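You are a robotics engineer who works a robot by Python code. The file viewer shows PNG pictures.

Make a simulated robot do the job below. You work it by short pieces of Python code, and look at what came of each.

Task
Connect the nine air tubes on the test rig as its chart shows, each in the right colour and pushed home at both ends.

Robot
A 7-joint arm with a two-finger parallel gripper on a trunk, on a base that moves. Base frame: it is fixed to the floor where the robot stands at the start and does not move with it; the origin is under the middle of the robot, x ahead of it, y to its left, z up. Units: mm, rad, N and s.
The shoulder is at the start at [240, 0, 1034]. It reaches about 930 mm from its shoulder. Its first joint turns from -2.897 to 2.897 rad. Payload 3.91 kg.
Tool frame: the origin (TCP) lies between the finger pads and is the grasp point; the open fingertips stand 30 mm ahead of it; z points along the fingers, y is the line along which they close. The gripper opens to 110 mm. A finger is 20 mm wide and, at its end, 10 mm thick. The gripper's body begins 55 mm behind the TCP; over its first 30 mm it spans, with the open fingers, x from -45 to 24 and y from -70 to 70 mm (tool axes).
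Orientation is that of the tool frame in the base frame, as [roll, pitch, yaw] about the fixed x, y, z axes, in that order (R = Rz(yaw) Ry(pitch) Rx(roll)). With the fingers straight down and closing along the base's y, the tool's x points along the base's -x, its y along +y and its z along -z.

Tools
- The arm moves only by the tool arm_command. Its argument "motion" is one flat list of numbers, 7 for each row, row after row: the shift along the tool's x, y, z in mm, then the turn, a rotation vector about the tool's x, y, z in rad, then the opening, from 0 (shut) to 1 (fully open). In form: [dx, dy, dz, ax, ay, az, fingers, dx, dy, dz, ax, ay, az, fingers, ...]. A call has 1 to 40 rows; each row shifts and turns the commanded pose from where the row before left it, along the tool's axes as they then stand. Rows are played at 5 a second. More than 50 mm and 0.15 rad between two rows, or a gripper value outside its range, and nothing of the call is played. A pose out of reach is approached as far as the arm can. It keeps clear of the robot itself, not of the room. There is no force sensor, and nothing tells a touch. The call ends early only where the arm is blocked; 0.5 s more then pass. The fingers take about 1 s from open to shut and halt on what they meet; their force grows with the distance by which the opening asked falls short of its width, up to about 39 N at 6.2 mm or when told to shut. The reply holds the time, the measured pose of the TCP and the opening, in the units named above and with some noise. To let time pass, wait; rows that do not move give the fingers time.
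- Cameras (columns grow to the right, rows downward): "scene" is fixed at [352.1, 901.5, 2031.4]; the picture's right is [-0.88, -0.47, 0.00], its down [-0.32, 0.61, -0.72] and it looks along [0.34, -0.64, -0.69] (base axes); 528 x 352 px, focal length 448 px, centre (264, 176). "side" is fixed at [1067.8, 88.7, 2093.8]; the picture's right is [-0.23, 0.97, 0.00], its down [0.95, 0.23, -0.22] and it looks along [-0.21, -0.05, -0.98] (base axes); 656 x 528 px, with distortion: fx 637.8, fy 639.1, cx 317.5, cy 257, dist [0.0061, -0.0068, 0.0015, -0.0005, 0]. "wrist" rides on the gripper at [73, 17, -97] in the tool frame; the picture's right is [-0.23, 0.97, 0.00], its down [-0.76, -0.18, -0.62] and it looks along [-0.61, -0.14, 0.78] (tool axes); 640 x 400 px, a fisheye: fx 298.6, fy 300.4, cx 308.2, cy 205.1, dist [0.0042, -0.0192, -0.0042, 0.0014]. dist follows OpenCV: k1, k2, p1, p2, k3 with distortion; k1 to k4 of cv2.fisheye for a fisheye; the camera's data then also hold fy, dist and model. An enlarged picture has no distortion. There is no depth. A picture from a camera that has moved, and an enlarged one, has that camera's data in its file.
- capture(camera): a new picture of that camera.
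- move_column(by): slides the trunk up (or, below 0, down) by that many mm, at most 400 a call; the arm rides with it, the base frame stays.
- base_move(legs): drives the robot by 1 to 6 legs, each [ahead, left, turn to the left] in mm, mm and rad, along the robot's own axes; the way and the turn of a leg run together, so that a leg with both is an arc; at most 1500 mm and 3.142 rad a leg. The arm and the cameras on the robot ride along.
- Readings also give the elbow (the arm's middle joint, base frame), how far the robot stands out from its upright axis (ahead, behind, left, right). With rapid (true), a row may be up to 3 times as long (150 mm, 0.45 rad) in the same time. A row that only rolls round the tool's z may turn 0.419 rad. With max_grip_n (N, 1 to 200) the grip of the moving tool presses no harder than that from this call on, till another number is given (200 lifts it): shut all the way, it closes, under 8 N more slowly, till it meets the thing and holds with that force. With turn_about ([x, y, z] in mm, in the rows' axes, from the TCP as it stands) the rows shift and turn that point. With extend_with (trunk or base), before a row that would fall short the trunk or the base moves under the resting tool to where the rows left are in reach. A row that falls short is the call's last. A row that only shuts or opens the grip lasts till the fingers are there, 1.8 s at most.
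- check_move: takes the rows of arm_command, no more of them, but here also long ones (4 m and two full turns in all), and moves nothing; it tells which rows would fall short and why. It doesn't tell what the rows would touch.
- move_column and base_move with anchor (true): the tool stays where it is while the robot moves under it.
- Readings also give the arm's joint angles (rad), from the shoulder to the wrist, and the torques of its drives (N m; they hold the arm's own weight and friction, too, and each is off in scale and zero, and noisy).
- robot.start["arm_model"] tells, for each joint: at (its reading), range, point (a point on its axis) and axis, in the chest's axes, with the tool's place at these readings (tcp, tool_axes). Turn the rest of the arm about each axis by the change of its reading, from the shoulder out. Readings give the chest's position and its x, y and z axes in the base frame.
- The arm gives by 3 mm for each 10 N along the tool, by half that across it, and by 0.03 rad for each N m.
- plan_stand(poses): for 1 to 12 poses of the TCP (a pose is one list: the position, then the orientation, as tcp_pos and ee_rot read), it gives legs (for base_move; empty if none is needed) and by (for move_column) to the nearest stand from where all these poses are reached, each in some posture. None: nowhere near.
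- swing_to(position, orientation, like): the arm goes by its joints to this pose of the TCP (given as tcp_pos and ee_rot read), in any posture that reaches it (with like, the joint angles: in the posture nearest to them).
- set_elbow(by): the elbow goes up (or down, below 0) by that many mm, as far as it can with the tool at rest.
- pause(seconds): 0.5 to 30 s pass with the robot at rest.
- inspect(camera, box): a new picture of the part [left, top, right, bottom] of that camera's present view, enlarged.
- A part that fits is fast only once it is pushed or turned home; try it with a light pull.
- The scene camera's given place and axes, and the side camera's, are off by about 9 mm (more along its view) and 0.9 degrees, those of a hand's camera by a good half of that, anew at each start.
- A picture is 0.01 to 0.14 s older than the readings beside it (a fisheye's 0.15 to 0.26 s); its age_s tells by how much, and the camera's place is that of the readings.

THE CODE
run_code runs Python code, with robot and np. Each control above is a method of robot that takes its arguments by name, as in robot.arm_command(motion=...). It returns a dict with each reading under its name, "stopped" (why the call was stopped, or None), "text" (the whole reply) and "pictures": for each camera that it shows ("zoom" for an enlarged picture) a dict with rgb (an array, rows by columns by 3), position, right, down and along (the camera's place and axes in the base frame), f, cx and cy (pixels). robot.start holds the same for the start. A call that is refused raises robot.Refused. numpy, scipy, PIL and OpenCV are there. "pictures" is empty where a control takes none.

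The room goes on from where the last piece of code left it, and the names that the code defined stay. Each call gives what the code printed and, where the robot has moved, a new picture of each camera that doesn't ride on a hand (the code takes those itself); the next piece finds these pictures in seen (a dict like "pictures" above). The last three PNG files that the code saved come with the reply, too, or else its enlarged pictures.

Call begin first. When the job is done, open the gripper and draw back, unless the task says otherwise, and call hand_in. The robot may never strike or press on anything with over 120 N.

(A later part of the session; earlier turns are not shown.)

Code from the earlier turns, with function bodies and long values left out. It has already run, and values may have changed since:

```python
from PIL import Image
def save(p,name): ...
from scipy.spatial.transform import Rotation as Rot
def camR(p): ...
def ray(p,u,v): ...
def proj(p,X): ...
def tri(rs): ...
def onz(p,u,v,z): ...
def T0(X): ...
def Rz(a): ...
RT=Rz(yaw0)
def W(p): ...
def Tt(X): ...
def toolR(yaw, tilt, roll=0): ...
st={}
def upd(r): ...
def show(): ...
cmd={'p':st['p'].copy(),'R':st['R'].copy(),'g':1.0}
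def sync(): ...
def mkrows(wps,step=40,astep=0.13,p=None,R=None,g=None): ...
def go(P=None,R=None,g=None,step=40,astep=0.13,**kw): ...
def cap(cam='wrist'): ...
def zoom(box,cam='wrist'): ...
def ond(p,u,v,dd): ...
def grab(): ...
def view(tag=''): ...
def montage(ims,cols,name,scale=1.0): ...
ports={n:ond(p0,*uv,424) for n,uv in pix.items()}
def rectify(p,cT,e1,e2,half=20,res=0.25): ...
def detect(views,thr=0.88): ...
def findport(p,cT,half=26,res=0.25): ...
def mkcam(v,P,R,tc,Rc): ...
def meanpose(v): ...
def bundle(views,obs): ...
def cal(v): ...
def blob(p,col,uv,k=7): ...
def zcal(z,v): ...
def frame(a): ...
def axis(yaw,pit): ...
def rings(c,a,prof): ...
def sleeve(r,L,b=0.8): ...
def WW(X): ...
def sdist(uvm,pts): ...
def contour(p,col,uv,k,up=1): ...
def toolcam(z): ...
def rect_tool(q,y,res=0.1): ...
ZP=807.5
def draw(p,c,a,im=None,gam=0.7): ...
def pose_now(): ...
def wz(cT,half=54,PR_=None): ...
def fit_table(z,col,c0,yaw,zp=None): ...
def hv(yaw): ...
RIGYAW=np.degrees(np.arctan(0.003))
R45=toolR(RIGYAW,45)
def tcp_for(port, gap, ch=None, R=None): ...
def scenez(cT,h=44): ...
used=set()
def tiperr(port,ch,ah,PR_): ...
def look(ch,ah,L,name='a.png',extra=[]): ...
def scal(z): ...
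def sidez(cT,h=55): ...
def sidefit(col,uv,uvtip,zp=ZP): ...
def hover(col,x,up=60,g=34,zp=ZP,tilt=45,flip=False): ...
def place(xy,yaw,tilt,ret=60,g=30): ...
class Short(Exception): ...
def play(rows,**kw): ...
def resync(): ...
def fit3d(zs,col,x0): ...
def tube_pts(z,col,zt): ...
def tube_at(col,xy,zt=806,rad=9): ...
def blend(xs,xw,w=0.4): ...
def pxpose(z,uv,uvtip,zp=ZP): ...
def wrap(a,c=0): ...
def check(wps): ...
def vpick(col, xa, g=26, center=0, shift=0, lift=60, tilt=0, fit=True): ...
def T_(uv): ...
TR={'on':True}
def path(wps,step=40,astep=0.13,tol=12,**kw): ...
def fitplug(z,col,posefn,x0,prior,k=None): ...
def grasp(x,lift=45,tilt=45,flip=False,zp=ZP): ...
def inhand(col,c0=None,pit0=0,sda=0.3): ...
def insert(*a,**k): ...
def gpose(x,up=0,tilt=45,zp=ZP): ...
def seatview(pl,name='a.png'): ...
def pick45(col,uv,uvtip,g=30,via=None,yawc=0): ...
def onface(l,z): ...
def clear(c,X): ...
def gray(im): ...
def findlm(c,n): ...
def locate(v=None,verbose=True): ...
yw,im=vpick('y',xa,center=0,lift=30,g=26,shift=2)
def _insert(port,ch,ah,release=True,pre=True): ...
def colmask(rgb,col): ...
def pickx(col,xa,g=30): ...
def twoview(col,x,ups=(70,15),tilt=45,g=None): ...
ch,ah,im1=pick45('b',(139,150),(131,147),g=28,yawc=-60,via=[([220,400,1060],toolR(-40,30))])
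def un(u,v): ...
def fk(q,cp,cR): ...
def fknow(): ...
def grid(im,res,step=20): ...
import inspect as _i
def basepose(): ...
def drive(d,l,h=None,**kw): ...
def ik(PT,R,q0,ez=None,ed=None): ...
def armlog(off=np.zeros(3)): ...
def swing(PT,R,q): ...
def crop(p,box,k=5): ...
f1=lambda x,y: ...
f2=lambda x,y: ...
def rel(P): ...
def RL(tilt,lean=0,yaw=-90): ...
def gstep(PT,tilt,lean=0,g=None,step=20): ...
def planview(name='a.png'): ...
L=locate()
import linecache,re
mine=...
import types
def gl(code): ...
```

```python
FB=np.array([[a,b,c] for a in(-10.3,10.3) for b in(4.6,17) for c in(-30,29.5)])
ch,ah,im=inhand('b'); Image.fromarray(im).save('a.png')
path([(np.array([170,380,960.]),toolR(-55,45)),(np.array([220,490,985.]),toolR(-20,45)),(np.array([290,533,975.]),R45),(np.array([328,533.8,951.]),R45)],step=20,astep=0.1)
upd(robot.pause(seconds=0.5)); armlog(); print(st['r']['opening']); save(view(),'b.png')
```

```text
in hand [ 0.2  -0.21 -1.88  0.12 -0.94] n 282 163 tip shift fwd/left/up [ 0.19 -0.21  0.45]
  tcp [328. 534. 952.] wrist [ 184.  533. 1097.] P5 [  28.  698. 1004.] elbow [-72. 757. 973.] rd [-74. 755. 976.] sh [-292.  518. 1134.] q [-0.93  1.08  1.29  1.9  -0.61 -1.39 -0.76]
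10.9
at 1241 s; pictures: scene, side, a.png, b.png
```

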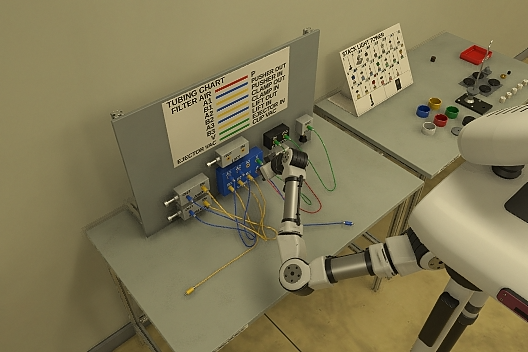

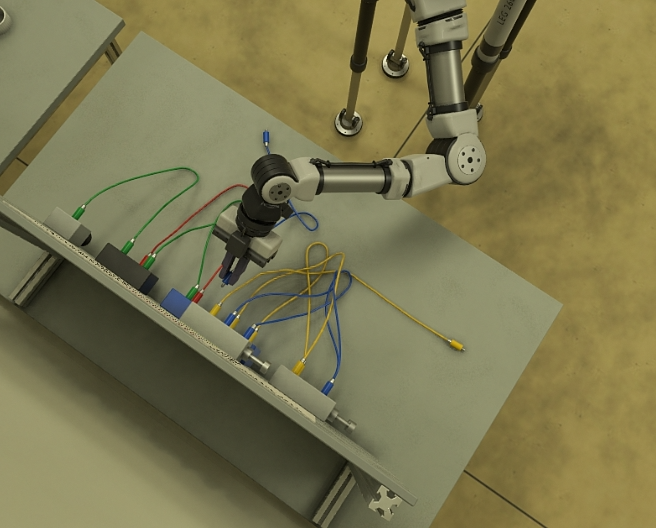

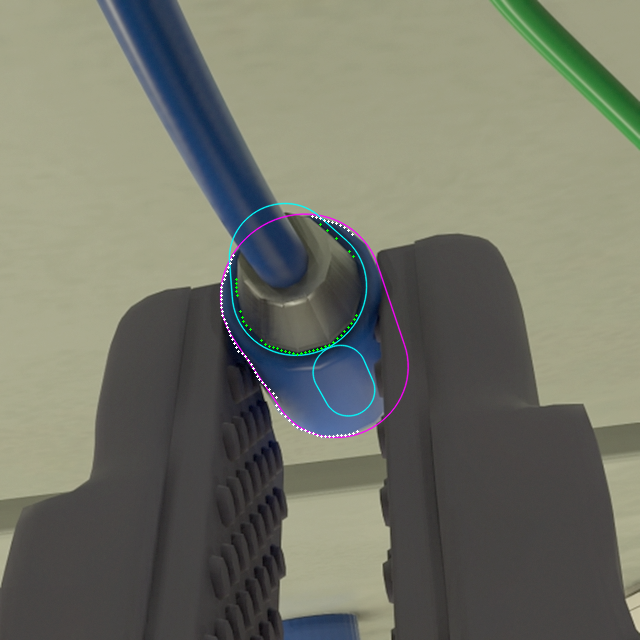

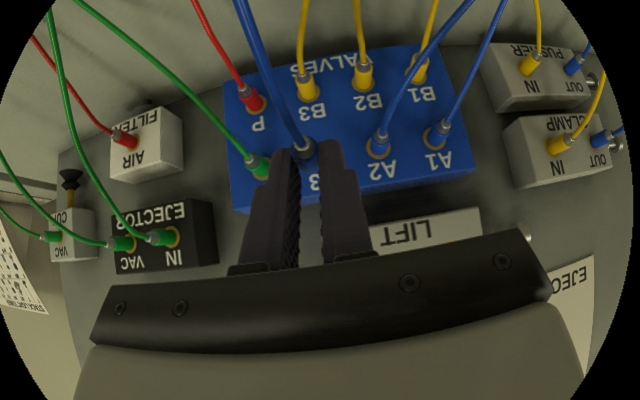

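```python
ok=insert('A3',ch,ah); print(ok)
if ok: path([(np.array([330,534,1010.]),R45),(np.array([310,534,1050.]),None)],step=20); planview('b.png')
```

```text
marks 16 res px 0.16 true-cmd [-0.63 -0.11  0.82] [0.16 0.01 0.05]
at 22 [-22.63  -0.08  -0.38]
at 4 [-4.38  0.22  1.01]
entered [3.61 0.84 0.6 ] give [ 2.19 -0.62 -2.46]
pushed [8.77 0.7  0.44] give 4.9
pushed [8.79 0.69 0.41] give 6.3
True
at 1254 s; pictures: scene, side, a.png, b.png
```

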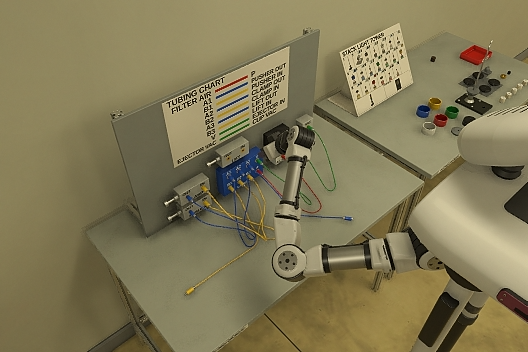

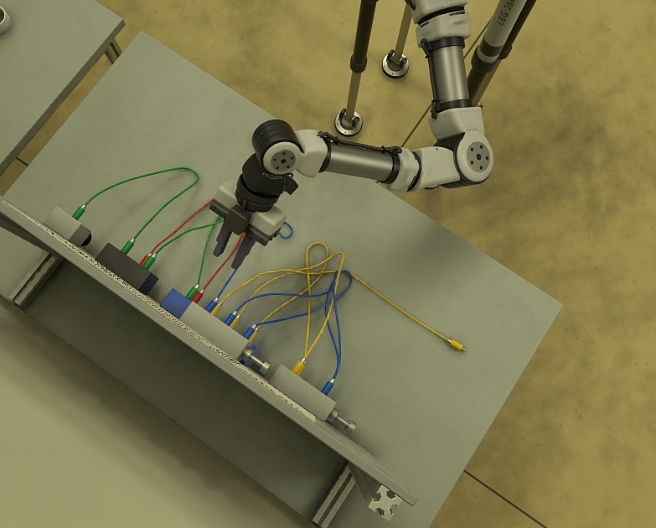

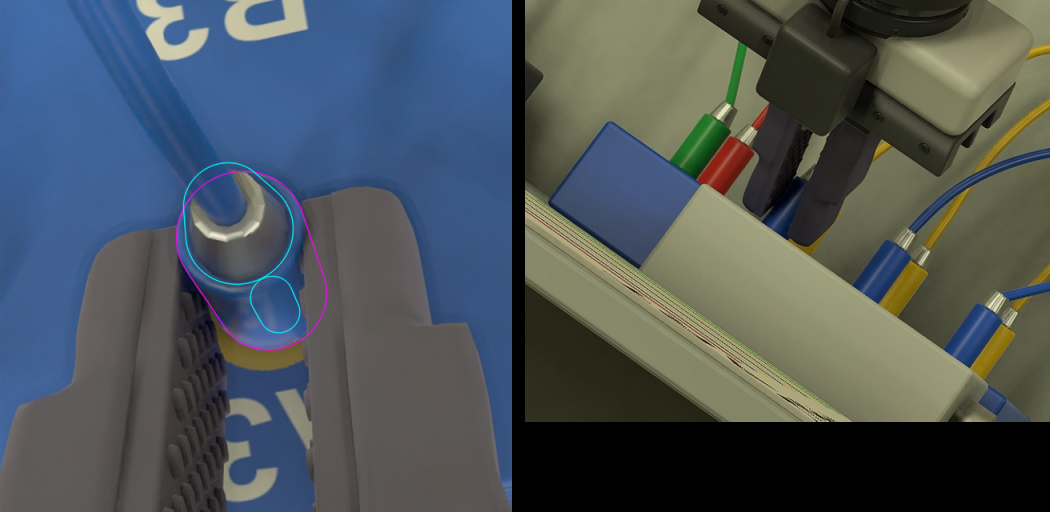

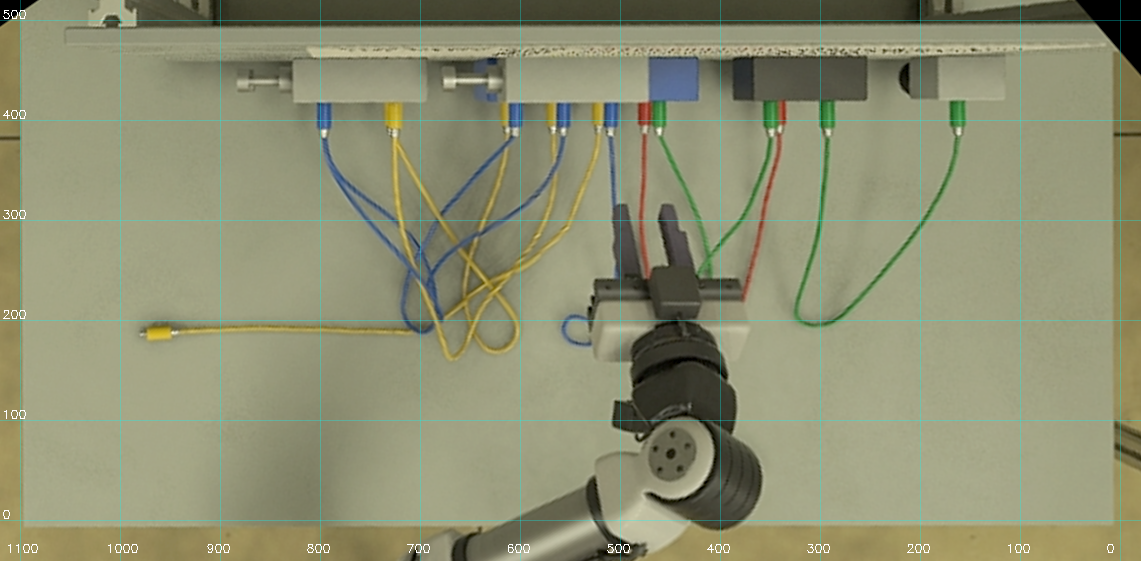

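```python
go(np.array([200,250,1150.]),toolR(-40,50)); upd(robot.pause(seconds=0.5)); planview('a.png'); armlog()
seatview(['A3','B3','A2','V'],'c.png')
```

```text
tcp [ 200.  249. 1151.] wrist [  78.  350. 1281.] P5 [  75.  557. 1150.] elbow [  39.  652. 1085.] rd [  42.  655. 1086.] sh [-293.  519. 1135.] q [-0.47  1.38  1.03  2.05 -1.03 -1.49 -0.7 ]
A3 sleeve rear from face -24.5
B3 sleeve rear from face -24.5
A2 sleeve rear from face -24.3
V sleeve rear from face -24.3
at 1257 s; pictures: scene, side, a.png, c.png
```

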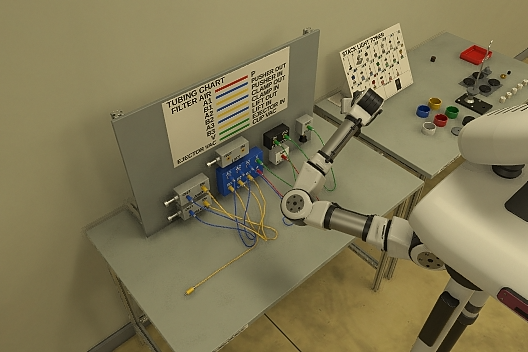

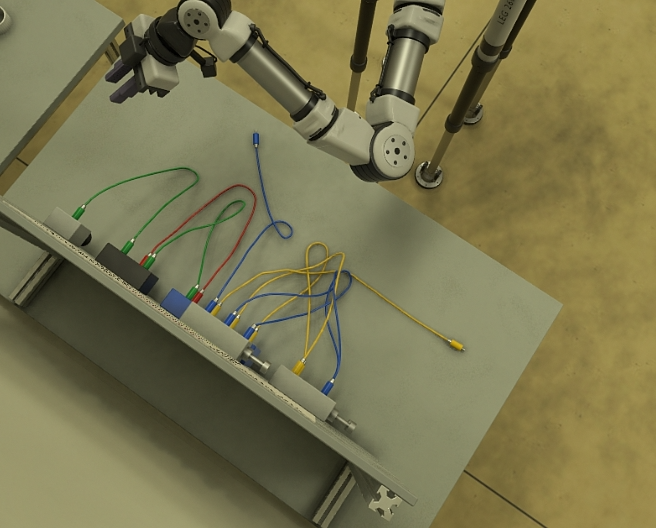

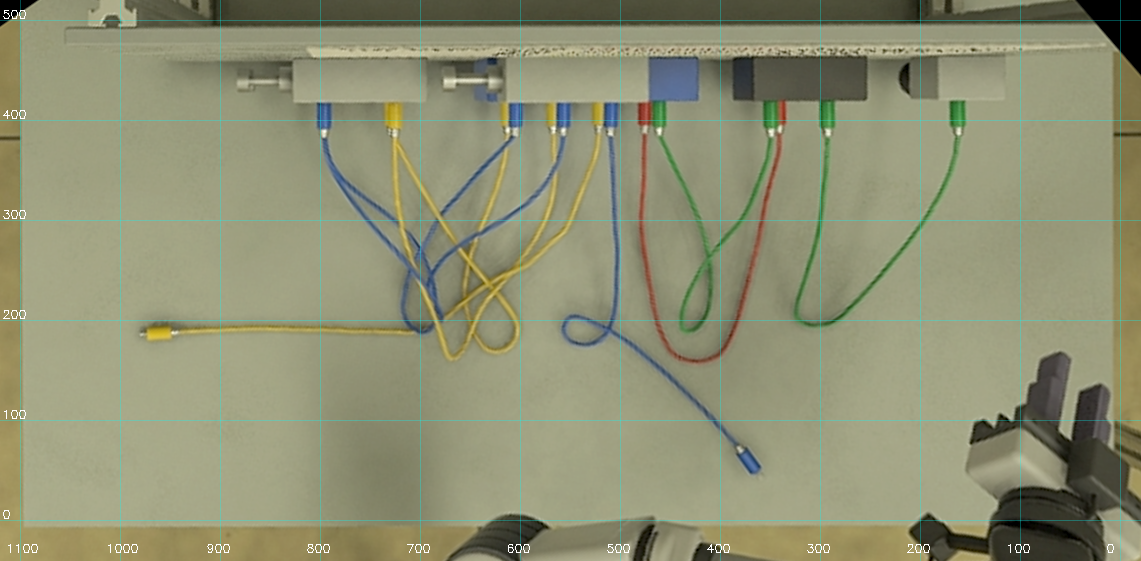

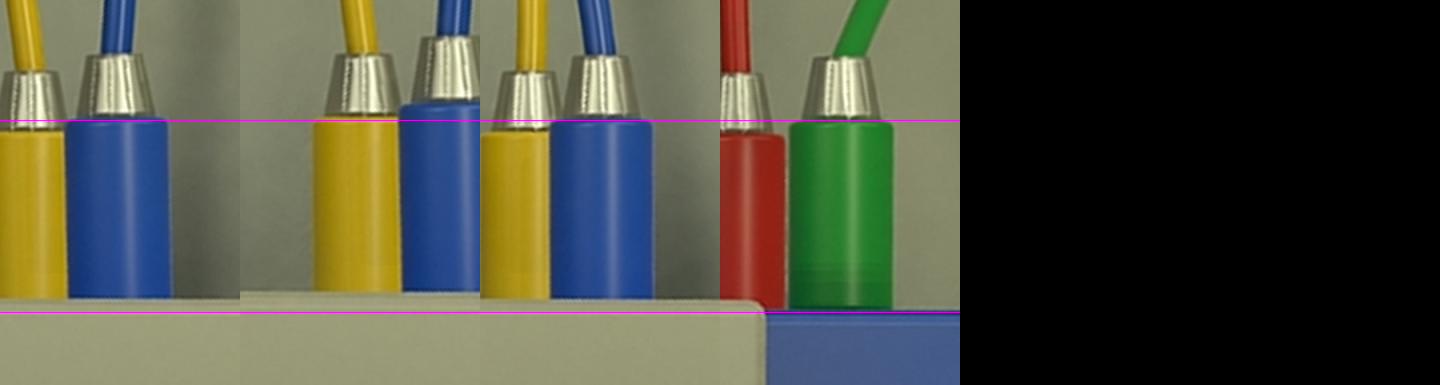

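```python
ch,ah,im=pick45('b',(256,139),(256,131),g=28,via=[(np.array([140,330,1060.]),toolR(-90,45))],yawc=-140)
Image.fromarray(im).save('a.png'); armlog(); print(ch,ah)
```

```text
side fit [  60.89  373.93 -144.02] 0.43
  view 70 [  60.69  375.04 -143.99] 0.48 z read-cmd 1.9
  view 15 [  60.16  375.16 -141.23] 0.53 z read-cmd 2.7
  tri [ 60.96 375.4  807.82] [0.2, 0.2]
plug [  60.62  375.42 -142.61] 807.1105141266619
opening 11.6 z 829.8
in hand [ 0.14  0.17 -0.61  0.65 -0.33] n 222 154 tip shift fwd/left/up [0.13 0.54 0.38]
  tcp [ 77. 388. 881.] wrist [ 193.  476. 1024.] P5 [ 46. 668. 985.] elbow [-50. 740. 981.] rd [-50. 740. 983.] sh [-292.  519. 1134.] q [-0.85  1.13  1.51  1.82 -1.94 -1.69  1.46]
[ 1.13  0.3  29.75] [-0.71 -0.01  0.7 ]
at 1269 s; pictures: scene, side, a.png
```

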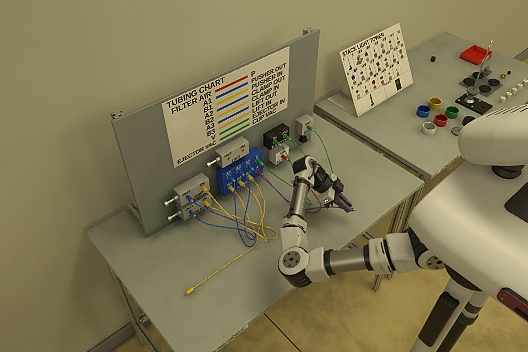

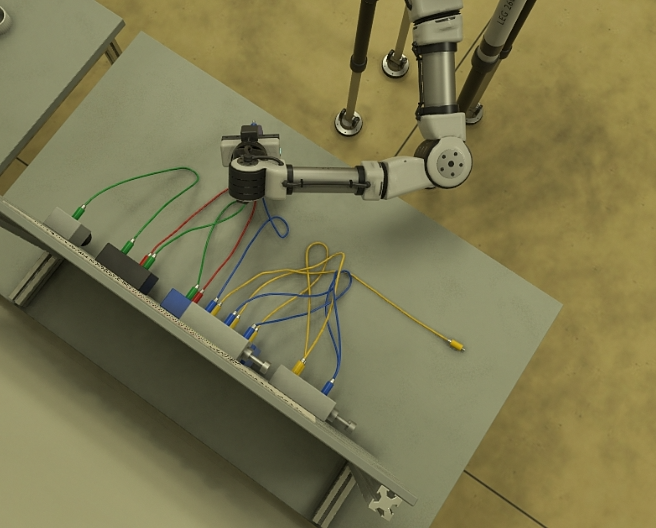

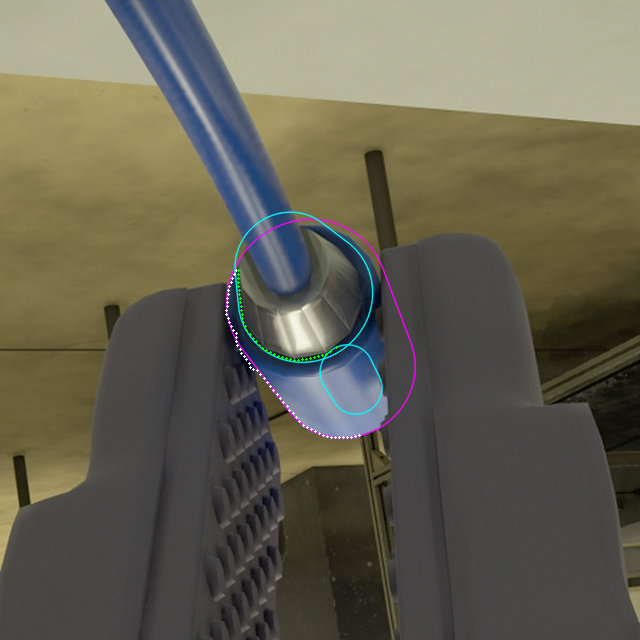

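```python
path([(np.array([130,400,970.]),toolR(-115,45)),(np.array([200,460,1030.]),toolR(-65,45)),(np.array([260,570,1050.]),toolR(-20,45)),(np.array([328,617.8,1036.]),R45)],step=18,astep=0.09)
upd(robot.pause(seconds=0.7)); armlog(); print(st['r']['opening']); save(view(),'b.png')
ch2,ah2,im=inhand('b'); Image.fromarray(im).save('a.png')
```

```text
tcp [ 327.  618. 1039.] wrist [ 183.  618. 1184.] P5 [   5.  777. 1129.] elbow [-102.  826. 1105.] rd [-104.  827. 1105.] sh [-293.  519. 1132.] q [-1.11  1.48  1.36  1.86 -1.01 -1.21 -0.77]
11.6
in hand [ 0.17  0.32  1.06  0.51 -0.93] n 202 122 tip shift fwd/left/up [ 0.17  0.18 -0.05]
at 1276 s; pictures: scene, side, b.png, a.png
```

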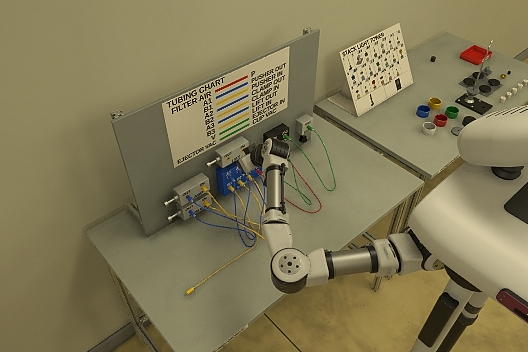

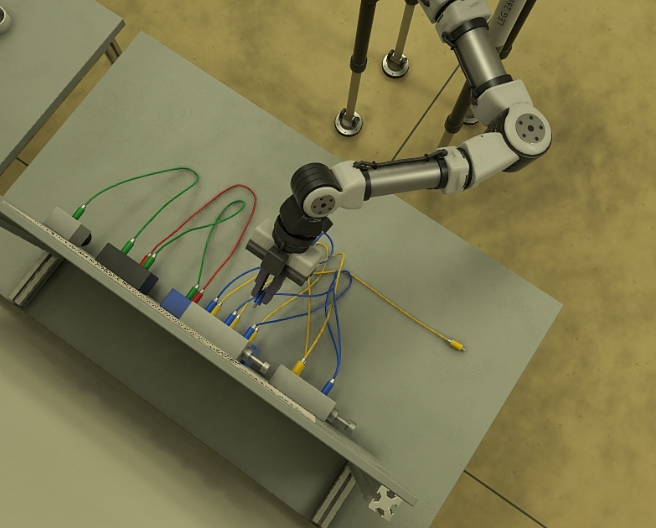

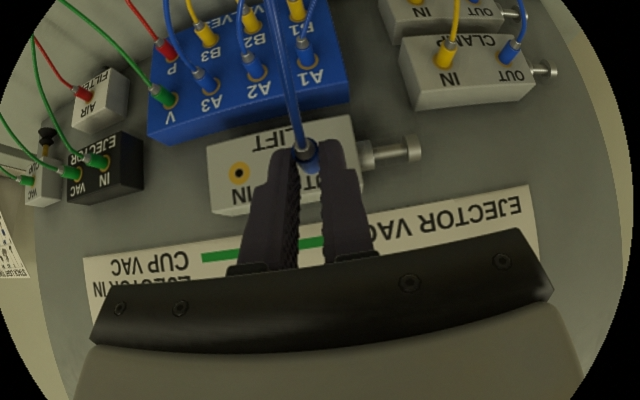

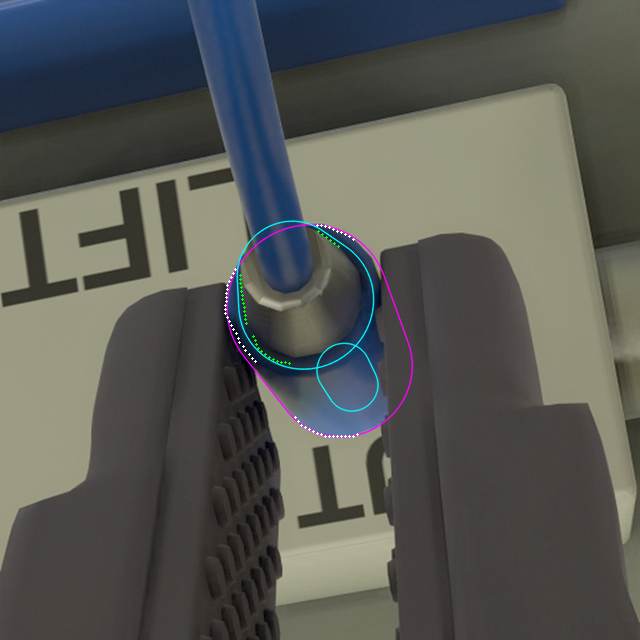

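```python
chm=(ch+ch2)/2; ahm=(ah+ah2)/2
def pulltest(port,ch,ah,by=2.5):
    f=hv(RIGYAW); TR['on']=False
    try:
        upd(robot.pause(seconds=0.5)); L=locate(verbose=False); e0=tiperr(port,ch,ah,L); c0=Tt(cmd['p']); g0=((cmd['p']-L[0])@RT)[0]
        go(c0-(by+0.8)*f,step=2); upd(robot.pause(seconds=0.7)); L=locate(verbose=False); e1=tiperr(port,ch,ah,L); g1=((cmd['p']-L[0])@RT)[0]
        print('pull: depth',e0[0].round(2),'->',e1[0].round(2),'give',round(g0,1),'->',round(g1,1))
        go(c0,step=2); return e0[0]-e1[0]<1.2
    finally: TR['on']=True
def letgo(port):
    TR['on']=False
    try: go(g=27/110); go(Tt(cmd['p'])+[-14,0,22],step=10); used.add(port)
    finally: TR['on']=True
ok=insert('LOUT',chm,ahm,release=False); print(ok)
if ok and pulltest('LOUT',chm,ahm):
    letgo('LOUT'); go(np.array([310,618,1090.]),R45,step=20); print('released')
```

```text
marks 16 res px 0.13 true-cmd [-0.7  -0.07  1.88] [ 0.1  -0.22 -0.09]
at 22 [-22.61  -0.17   0.83]
at 4 [-4.38 -0.49  0.31]
entered [1.5  0.74 0.48] give [ 4.32 -0.17 -2.9 ]
NOT ENTERED
False
at 1282 s; pictures: scene, side, a.png
```

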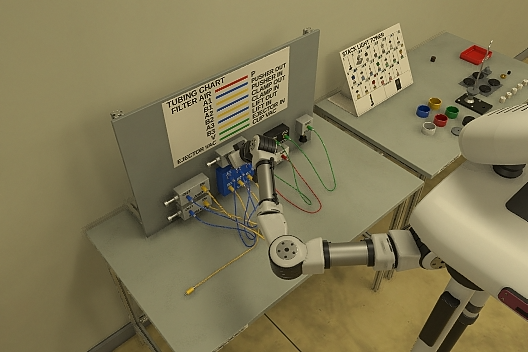

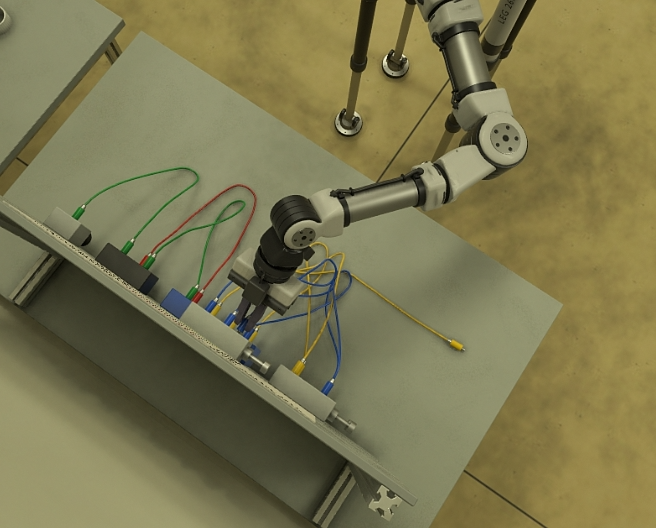

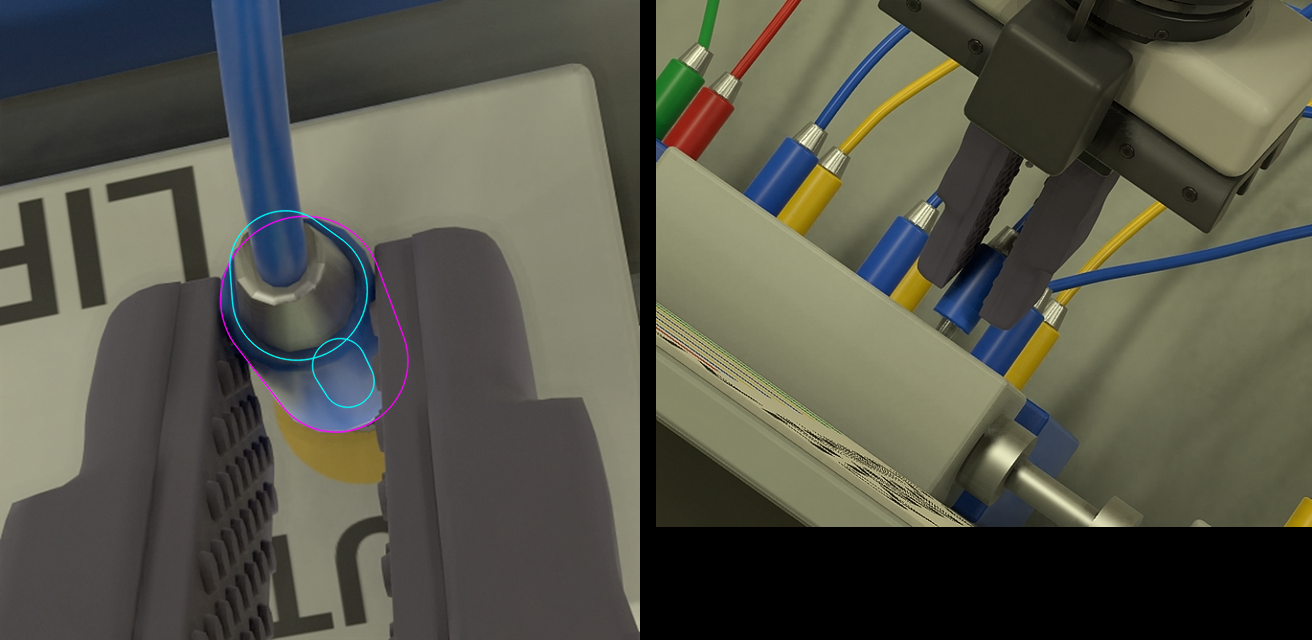

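```python
TR['on']=False; f=hv(RIGYAW)
go(Tt(cmd['p'])-14*f,step=3); upd(robot.pause(seconds=0.5))
ch3,ah3,im=inhand('b'); Image.fromarray(im).save('b.png')
L=locate(verbose=False); e=tiperr('LOUT',chm,ahm,L); print(e)
for tgt in (-4,-2.0):
    go(Tt(cmd['p'])+(tgt-e[0])*f-0.7*e*[0,1,1],step=2); upd(robot.pause(seconds=0.5))
    L=locate(verbose=False); e=tiperr('LOUT',chm,ahm,L); print(tgt,e,(cmd['p']-L[0])@RT)
cT=Tt(L[0]+L[1]@chm)
z=sidez(cT+15*f,22); im=rectify(z,cT+15*f,[0,1,0],[1,0,0],half=20,res=0.07); Image.fromarray(grid(im,0.07,5)).save('a.png'); print(cT+15*f,ports['LOUT'])
```

```text
in hand [ 0.11  0.13 -1.48  0.65 -0.73] n 185 175 tip shift fwd/left/up [0.11 0.39 0.65]
[-7.75 -0.52  0.36]
-4 [-4.37  0.38  0.16] [ 0.69  0.39 -2.5 ]
-2.0 [-2.19  0.68  0.36] [ 0.86 -0.07 -2.84]
[412.86 618.68 996.64] [420.05 617.8  996.34]
at 1286 s; pictures: scene, side, b.png, a.png
```

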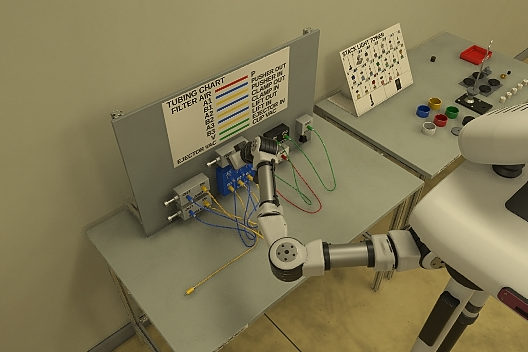

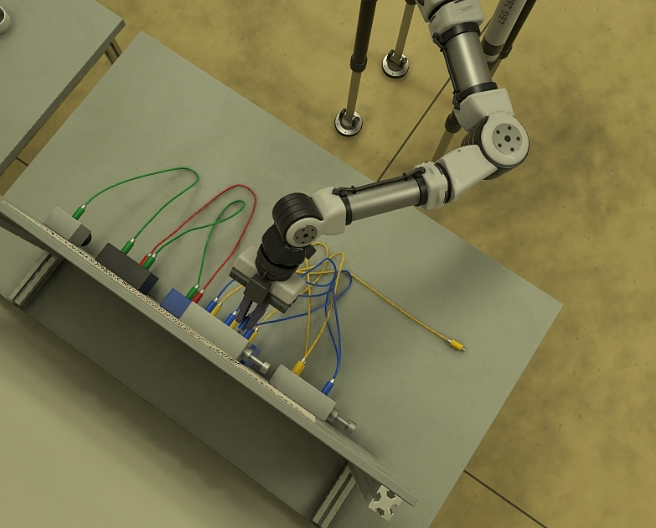

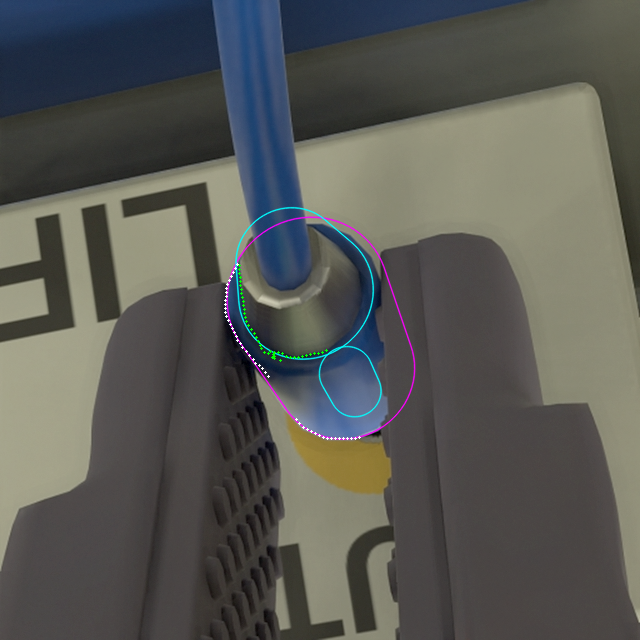

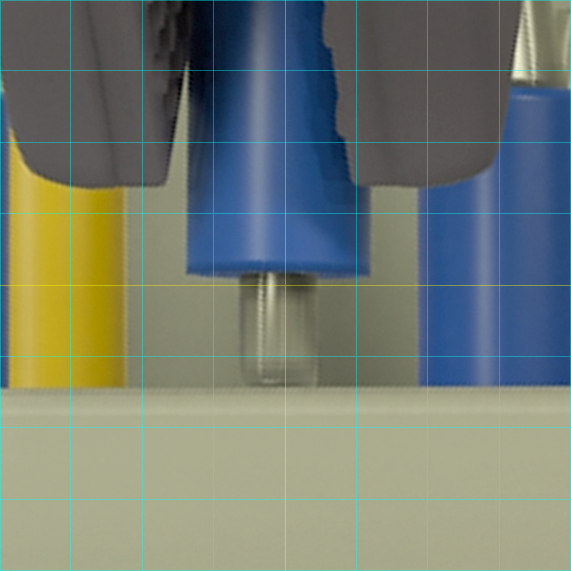

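```python
chm2=chm+2.0*ahm
go(Tt(cmd['p'])+[0,-0.6,-0.4]); upd(robot.pause(seconds=0.5))
L=locate(verbose=False); e=tiperr('LOUT',chm2,ahm,L); g0=0.7; print(e)
ims=[]
def sideim():
    c=ports['LOUT']-10*f; z=sidez(c,22); return grid(rectify(z,c,[0,1,0],[1,0,0],half=22,res=0.1),0.1,5)
for adv in (5,4,3,1.5,1.5,1.5,1.5):
    go(Tt(cmd['p'])+adv*f,step=2); upd(robot.pause(seconds=0.5))
    L=locate(verbose=False); e=tiperr('LOUT',chm2,ahm,L); gv=((cmd['p']-L[0])@RT)[0]-g0; print('pushed',e,'give',round(gv,1)); ims.append(sideim())
    if gv>6.3: break
montage(ims[:2]+ims[-1:],3,'a.png')
```

```text
[-0.1   0.62  0.34]
pushed [2.28 0.63 0.36] give 2.6
pushed [3.93 0.62 0.36] give 4.9
pushed [7.98 0.61 0.44] give 3.8
pushed [8.02 0.61 0.4 ] give 5.2
pushed [8.07 0.57 0.37] give 6.5
at 1292 s; pictures: scene, side, a.png
```

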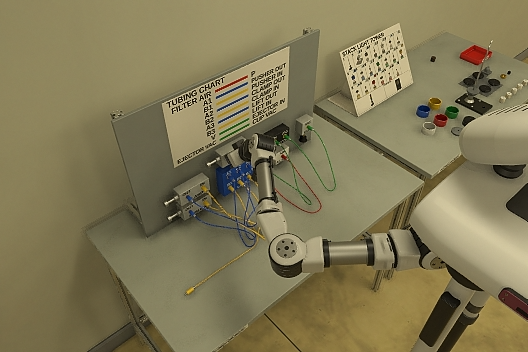

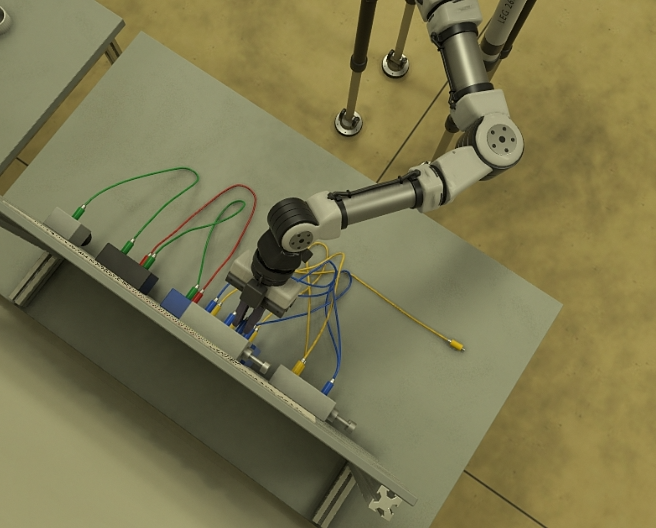

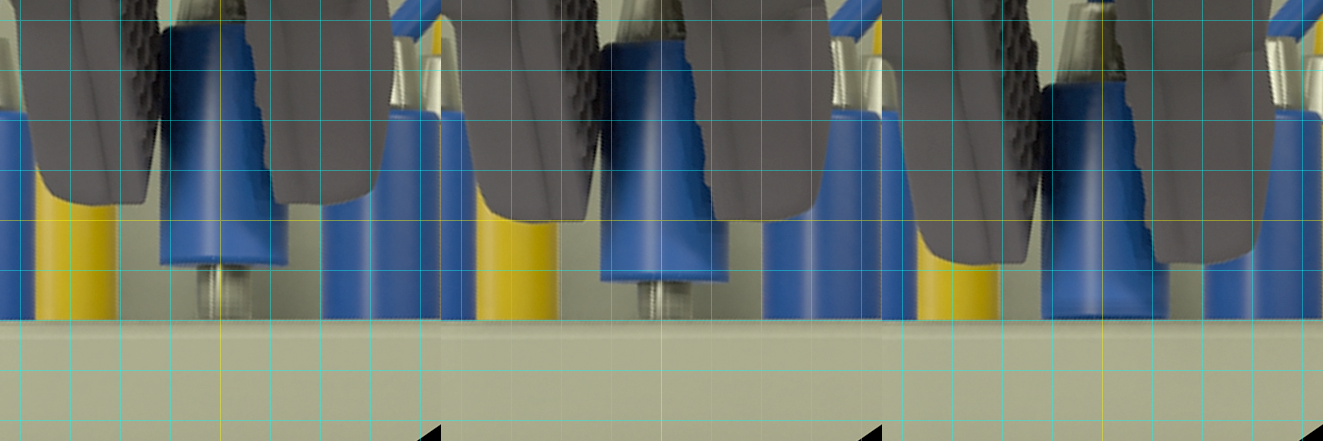

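```python
go(Tt(cmd['p'])-(gv-0.8)*f,step=3)
held=pulltest('LOUT',chm2,ahm); print(held)
if held:
    letgo('LOUT'); go(np.array([310,618,1090.]),R45,step=20); go(np.array([200,400,1200.]),toolR(-10,55)); upd(robot.pause(seconds=0.5)); planview('a.png'); seatview(['LOUT','A3'],'c.png'); armlog()
```

```text
pull: depth 8.0 -> 7.91 give 1.9 -> -1.1
True
LOUT sleeve rear from face -24.1
A3 sleeve rear from face -24.5
  tcp [ 199.  400. 1202.] wrist [  35.  430. 1322.] P5 [   6.  664. 1256.] elbow [ -39.  767. 1211.] rd [ -37.  765. 1210.] sh [-292.  519. 1137.] q [-0.87  1.73  1.09  2.21 -1.1  -1.49 -1.18]
at 1301 s; pictures: scene, side, a.png, c.png
```

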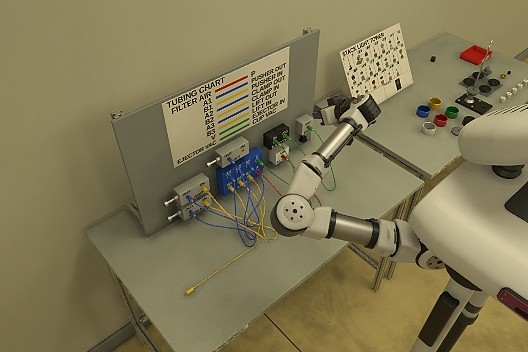

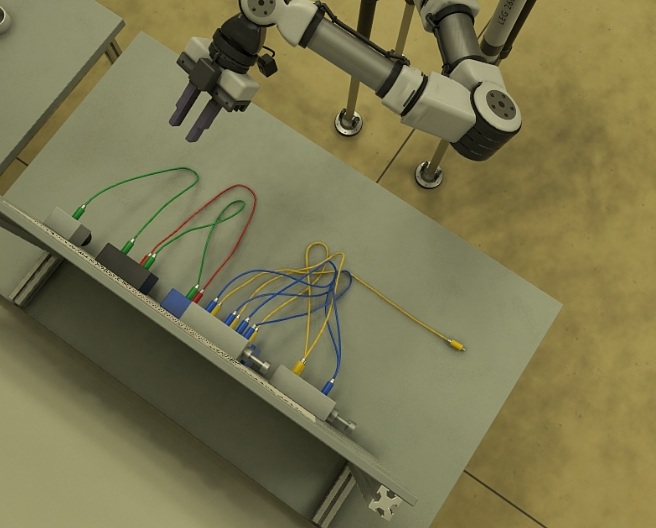

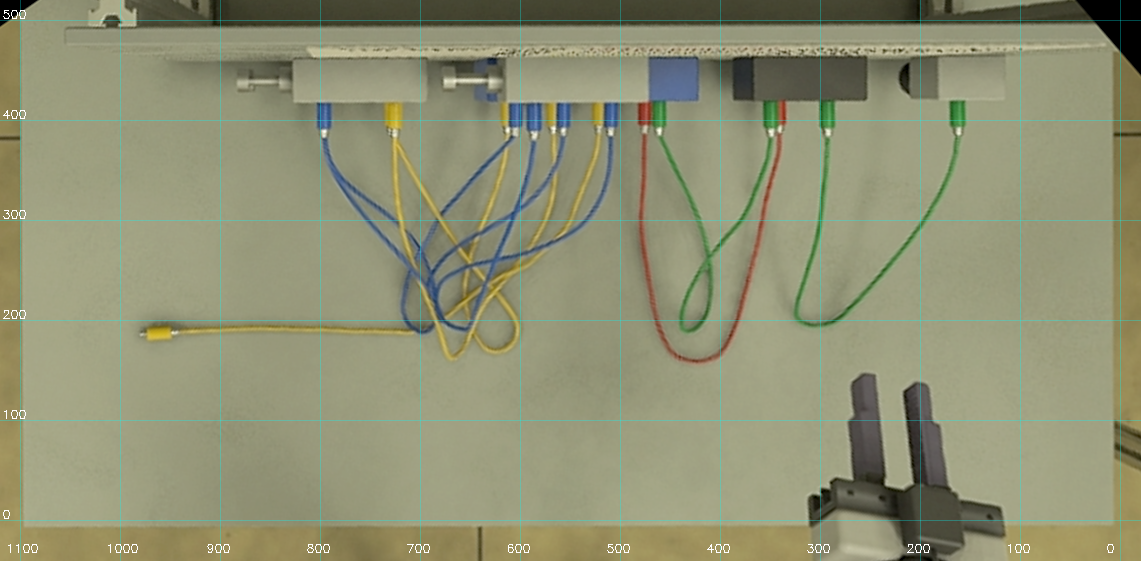

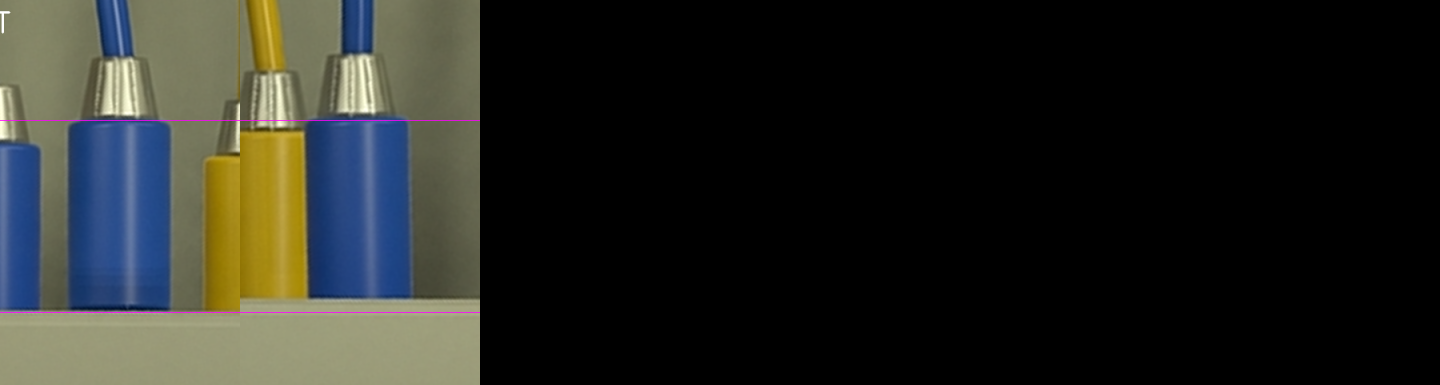

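```python
z=sidez([225,660,810],40); im=rectify(z,[225,660,810],[0,-1,0],[-1,0,0],half=95,res=0.22); Image.fromarray(grid(im,0.22,50)).save('a.png')
go(np.array([60,660,960.]),toolR(0,20)); upd(robot.pause(seconds=0.5))
save(view(),'b.png')
```

```text
at 1304 s; pictures: scene, side, a.png, b.png
```

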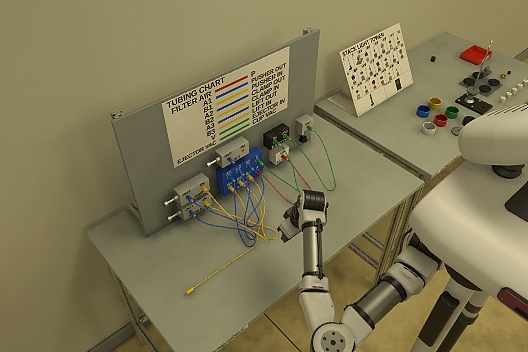

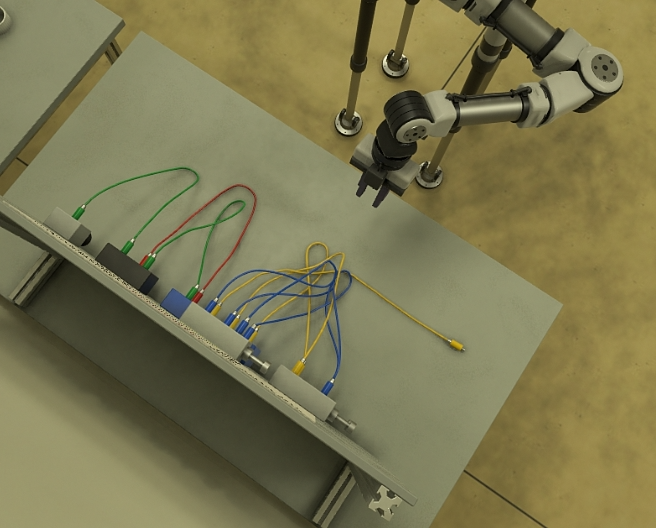

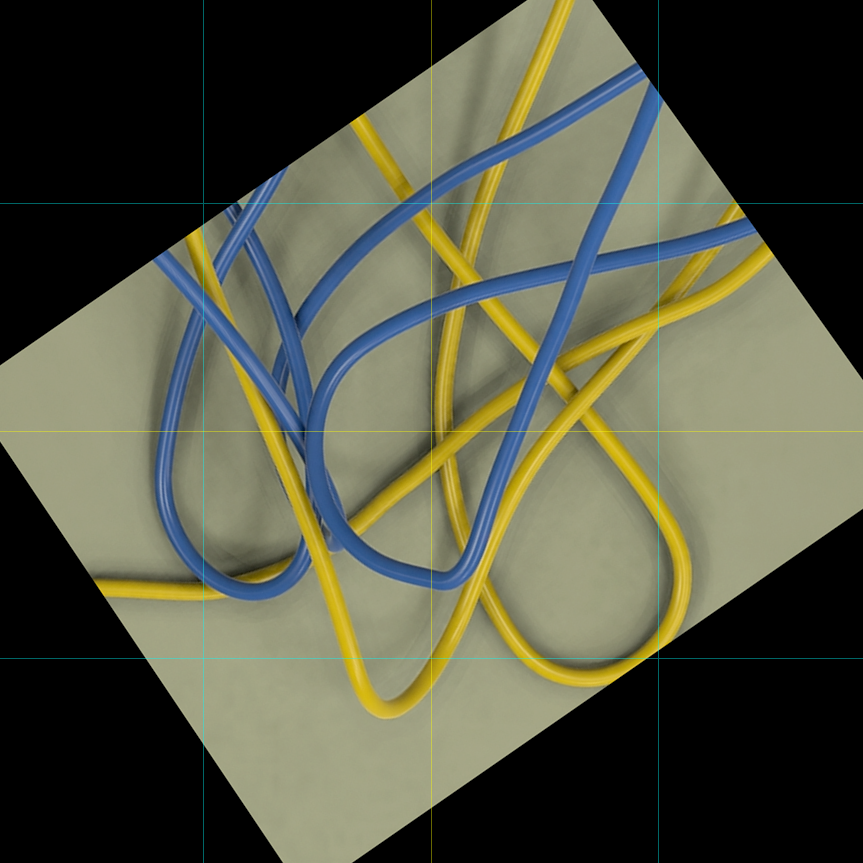

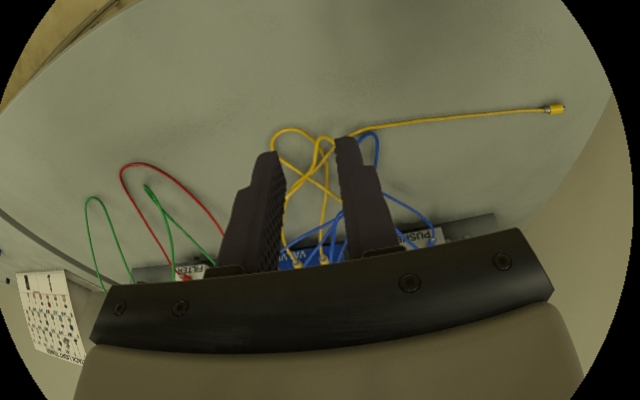

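```python
TR['on']=True
go(np.array([100,560,1100.]),toolR(20,45))
ch,ah,im=pick45('y',(457,345),(466,350),g=28,via=[(np.array([150,800,1080.]),toolR(55,45))],yawc=90)
Image.fromarray(im).save('a.png'); armlog(); print(ch,ah)
```

```text
side fit [188.76 961.29  93.95] 0.73
  view 70 [185.09 966.76  93.87] 0.54 z read-cmd 1.5
Traceback (most recent call last):
  File "code93", line 8, in pick45
    x2,z2,im=twoview(col,xa,g=g); print('plug',x2,z2)
             ~~~~~~~^^^^^^^^^^^^
  File "code115", line 9, in twoview
    z=wz([x[0],x[1],ZP],PR_=(cmd['p']+[0,0,1.1],cmd['R'])); x1,q,im=fit_table(z,col,x[:2],x[2]); xs.append(x1); ims.append(im)
                                                                    ~~~~~~~~~^^^^^^^^^^^^^^^^^^
  File "code19", line 41, in fit_table
    uv=blob(z,col,proj(z,W(c)),int(6.5*z['f']/dist)|1); c=Tt(onz(z,*uv,zp))
  File "code15", line 10, in blob
    n,l,s,c=cv2.connectedComponentsWithStats(m); i=1+np.argmin(np.linalg.norm(c[1:]-uv,axis=1)); return c[i]
                                                     ~~~~~~~~~^^^^^^^^^^^^^^^^^^^^^^^^^^^^^^^^^
ValueError: attempt to get argmin of an empty sequence
at 1313 s; pictures: scene, side, 1700_zoom.png, 1706_zoom.png, 1709_zoom.png
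```

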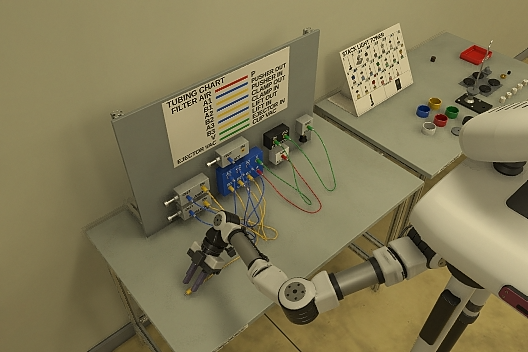

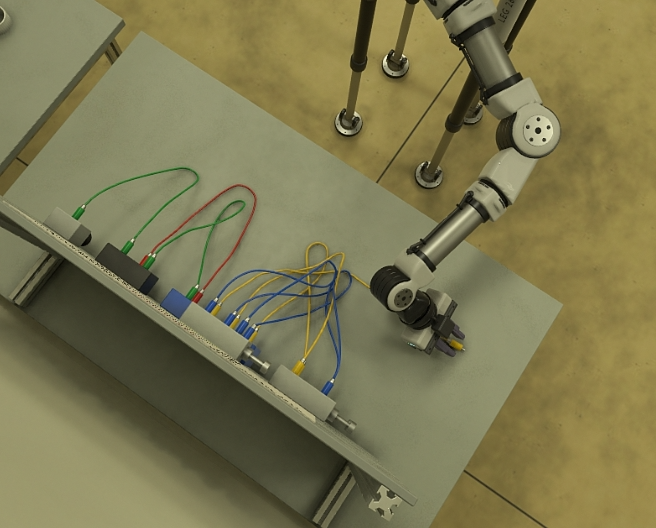

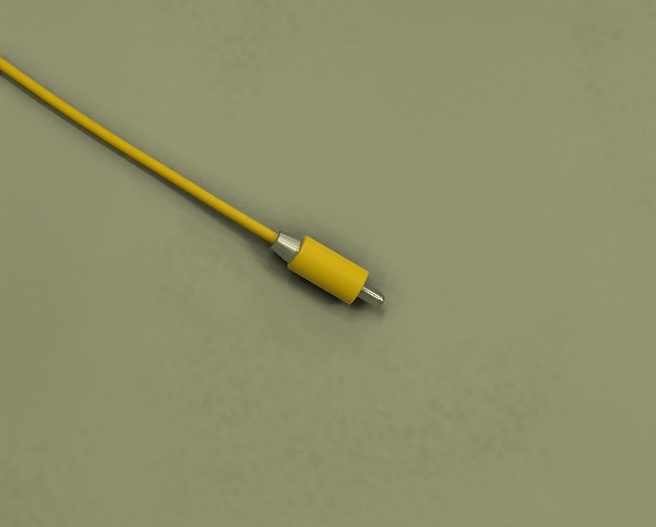

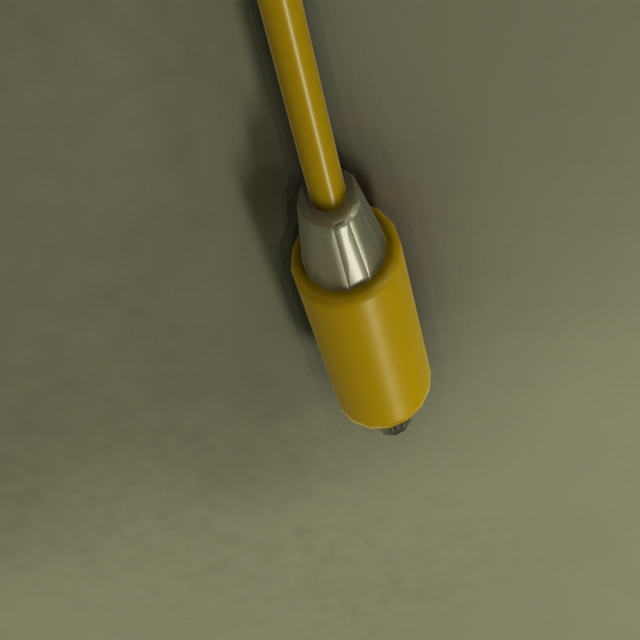

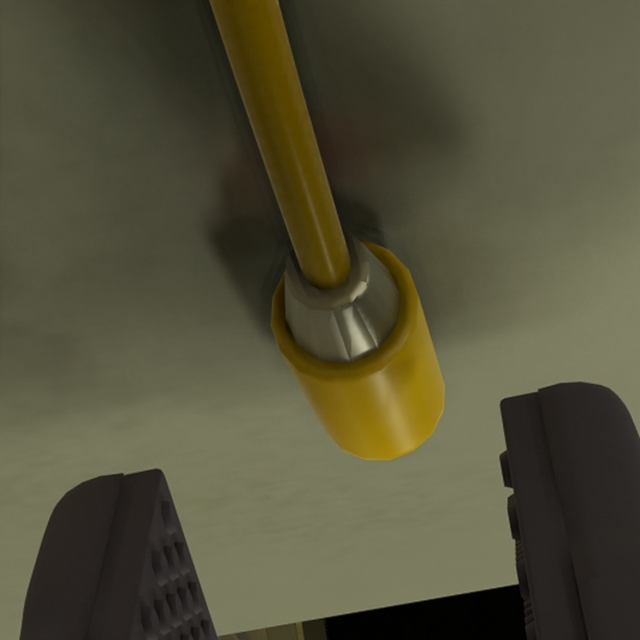

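```python
z=wz([186,965,ZP],PR_=(cmd['p']+[0,0,1.1],cmd['R'])); m=colmask(z['rgb'].astype(np.uint8),'y')
Image.fromarray(np.hstack([z['rgb'].astype(np.uint8),np.dstack([m*255]*3).astype(np.uint8)])).save('a.png'); print((st['p']-cmd['p'])@RT)
```

```text
[ 0.5  -0.53  0.88]
at 1313 s; pictures: a.png
```

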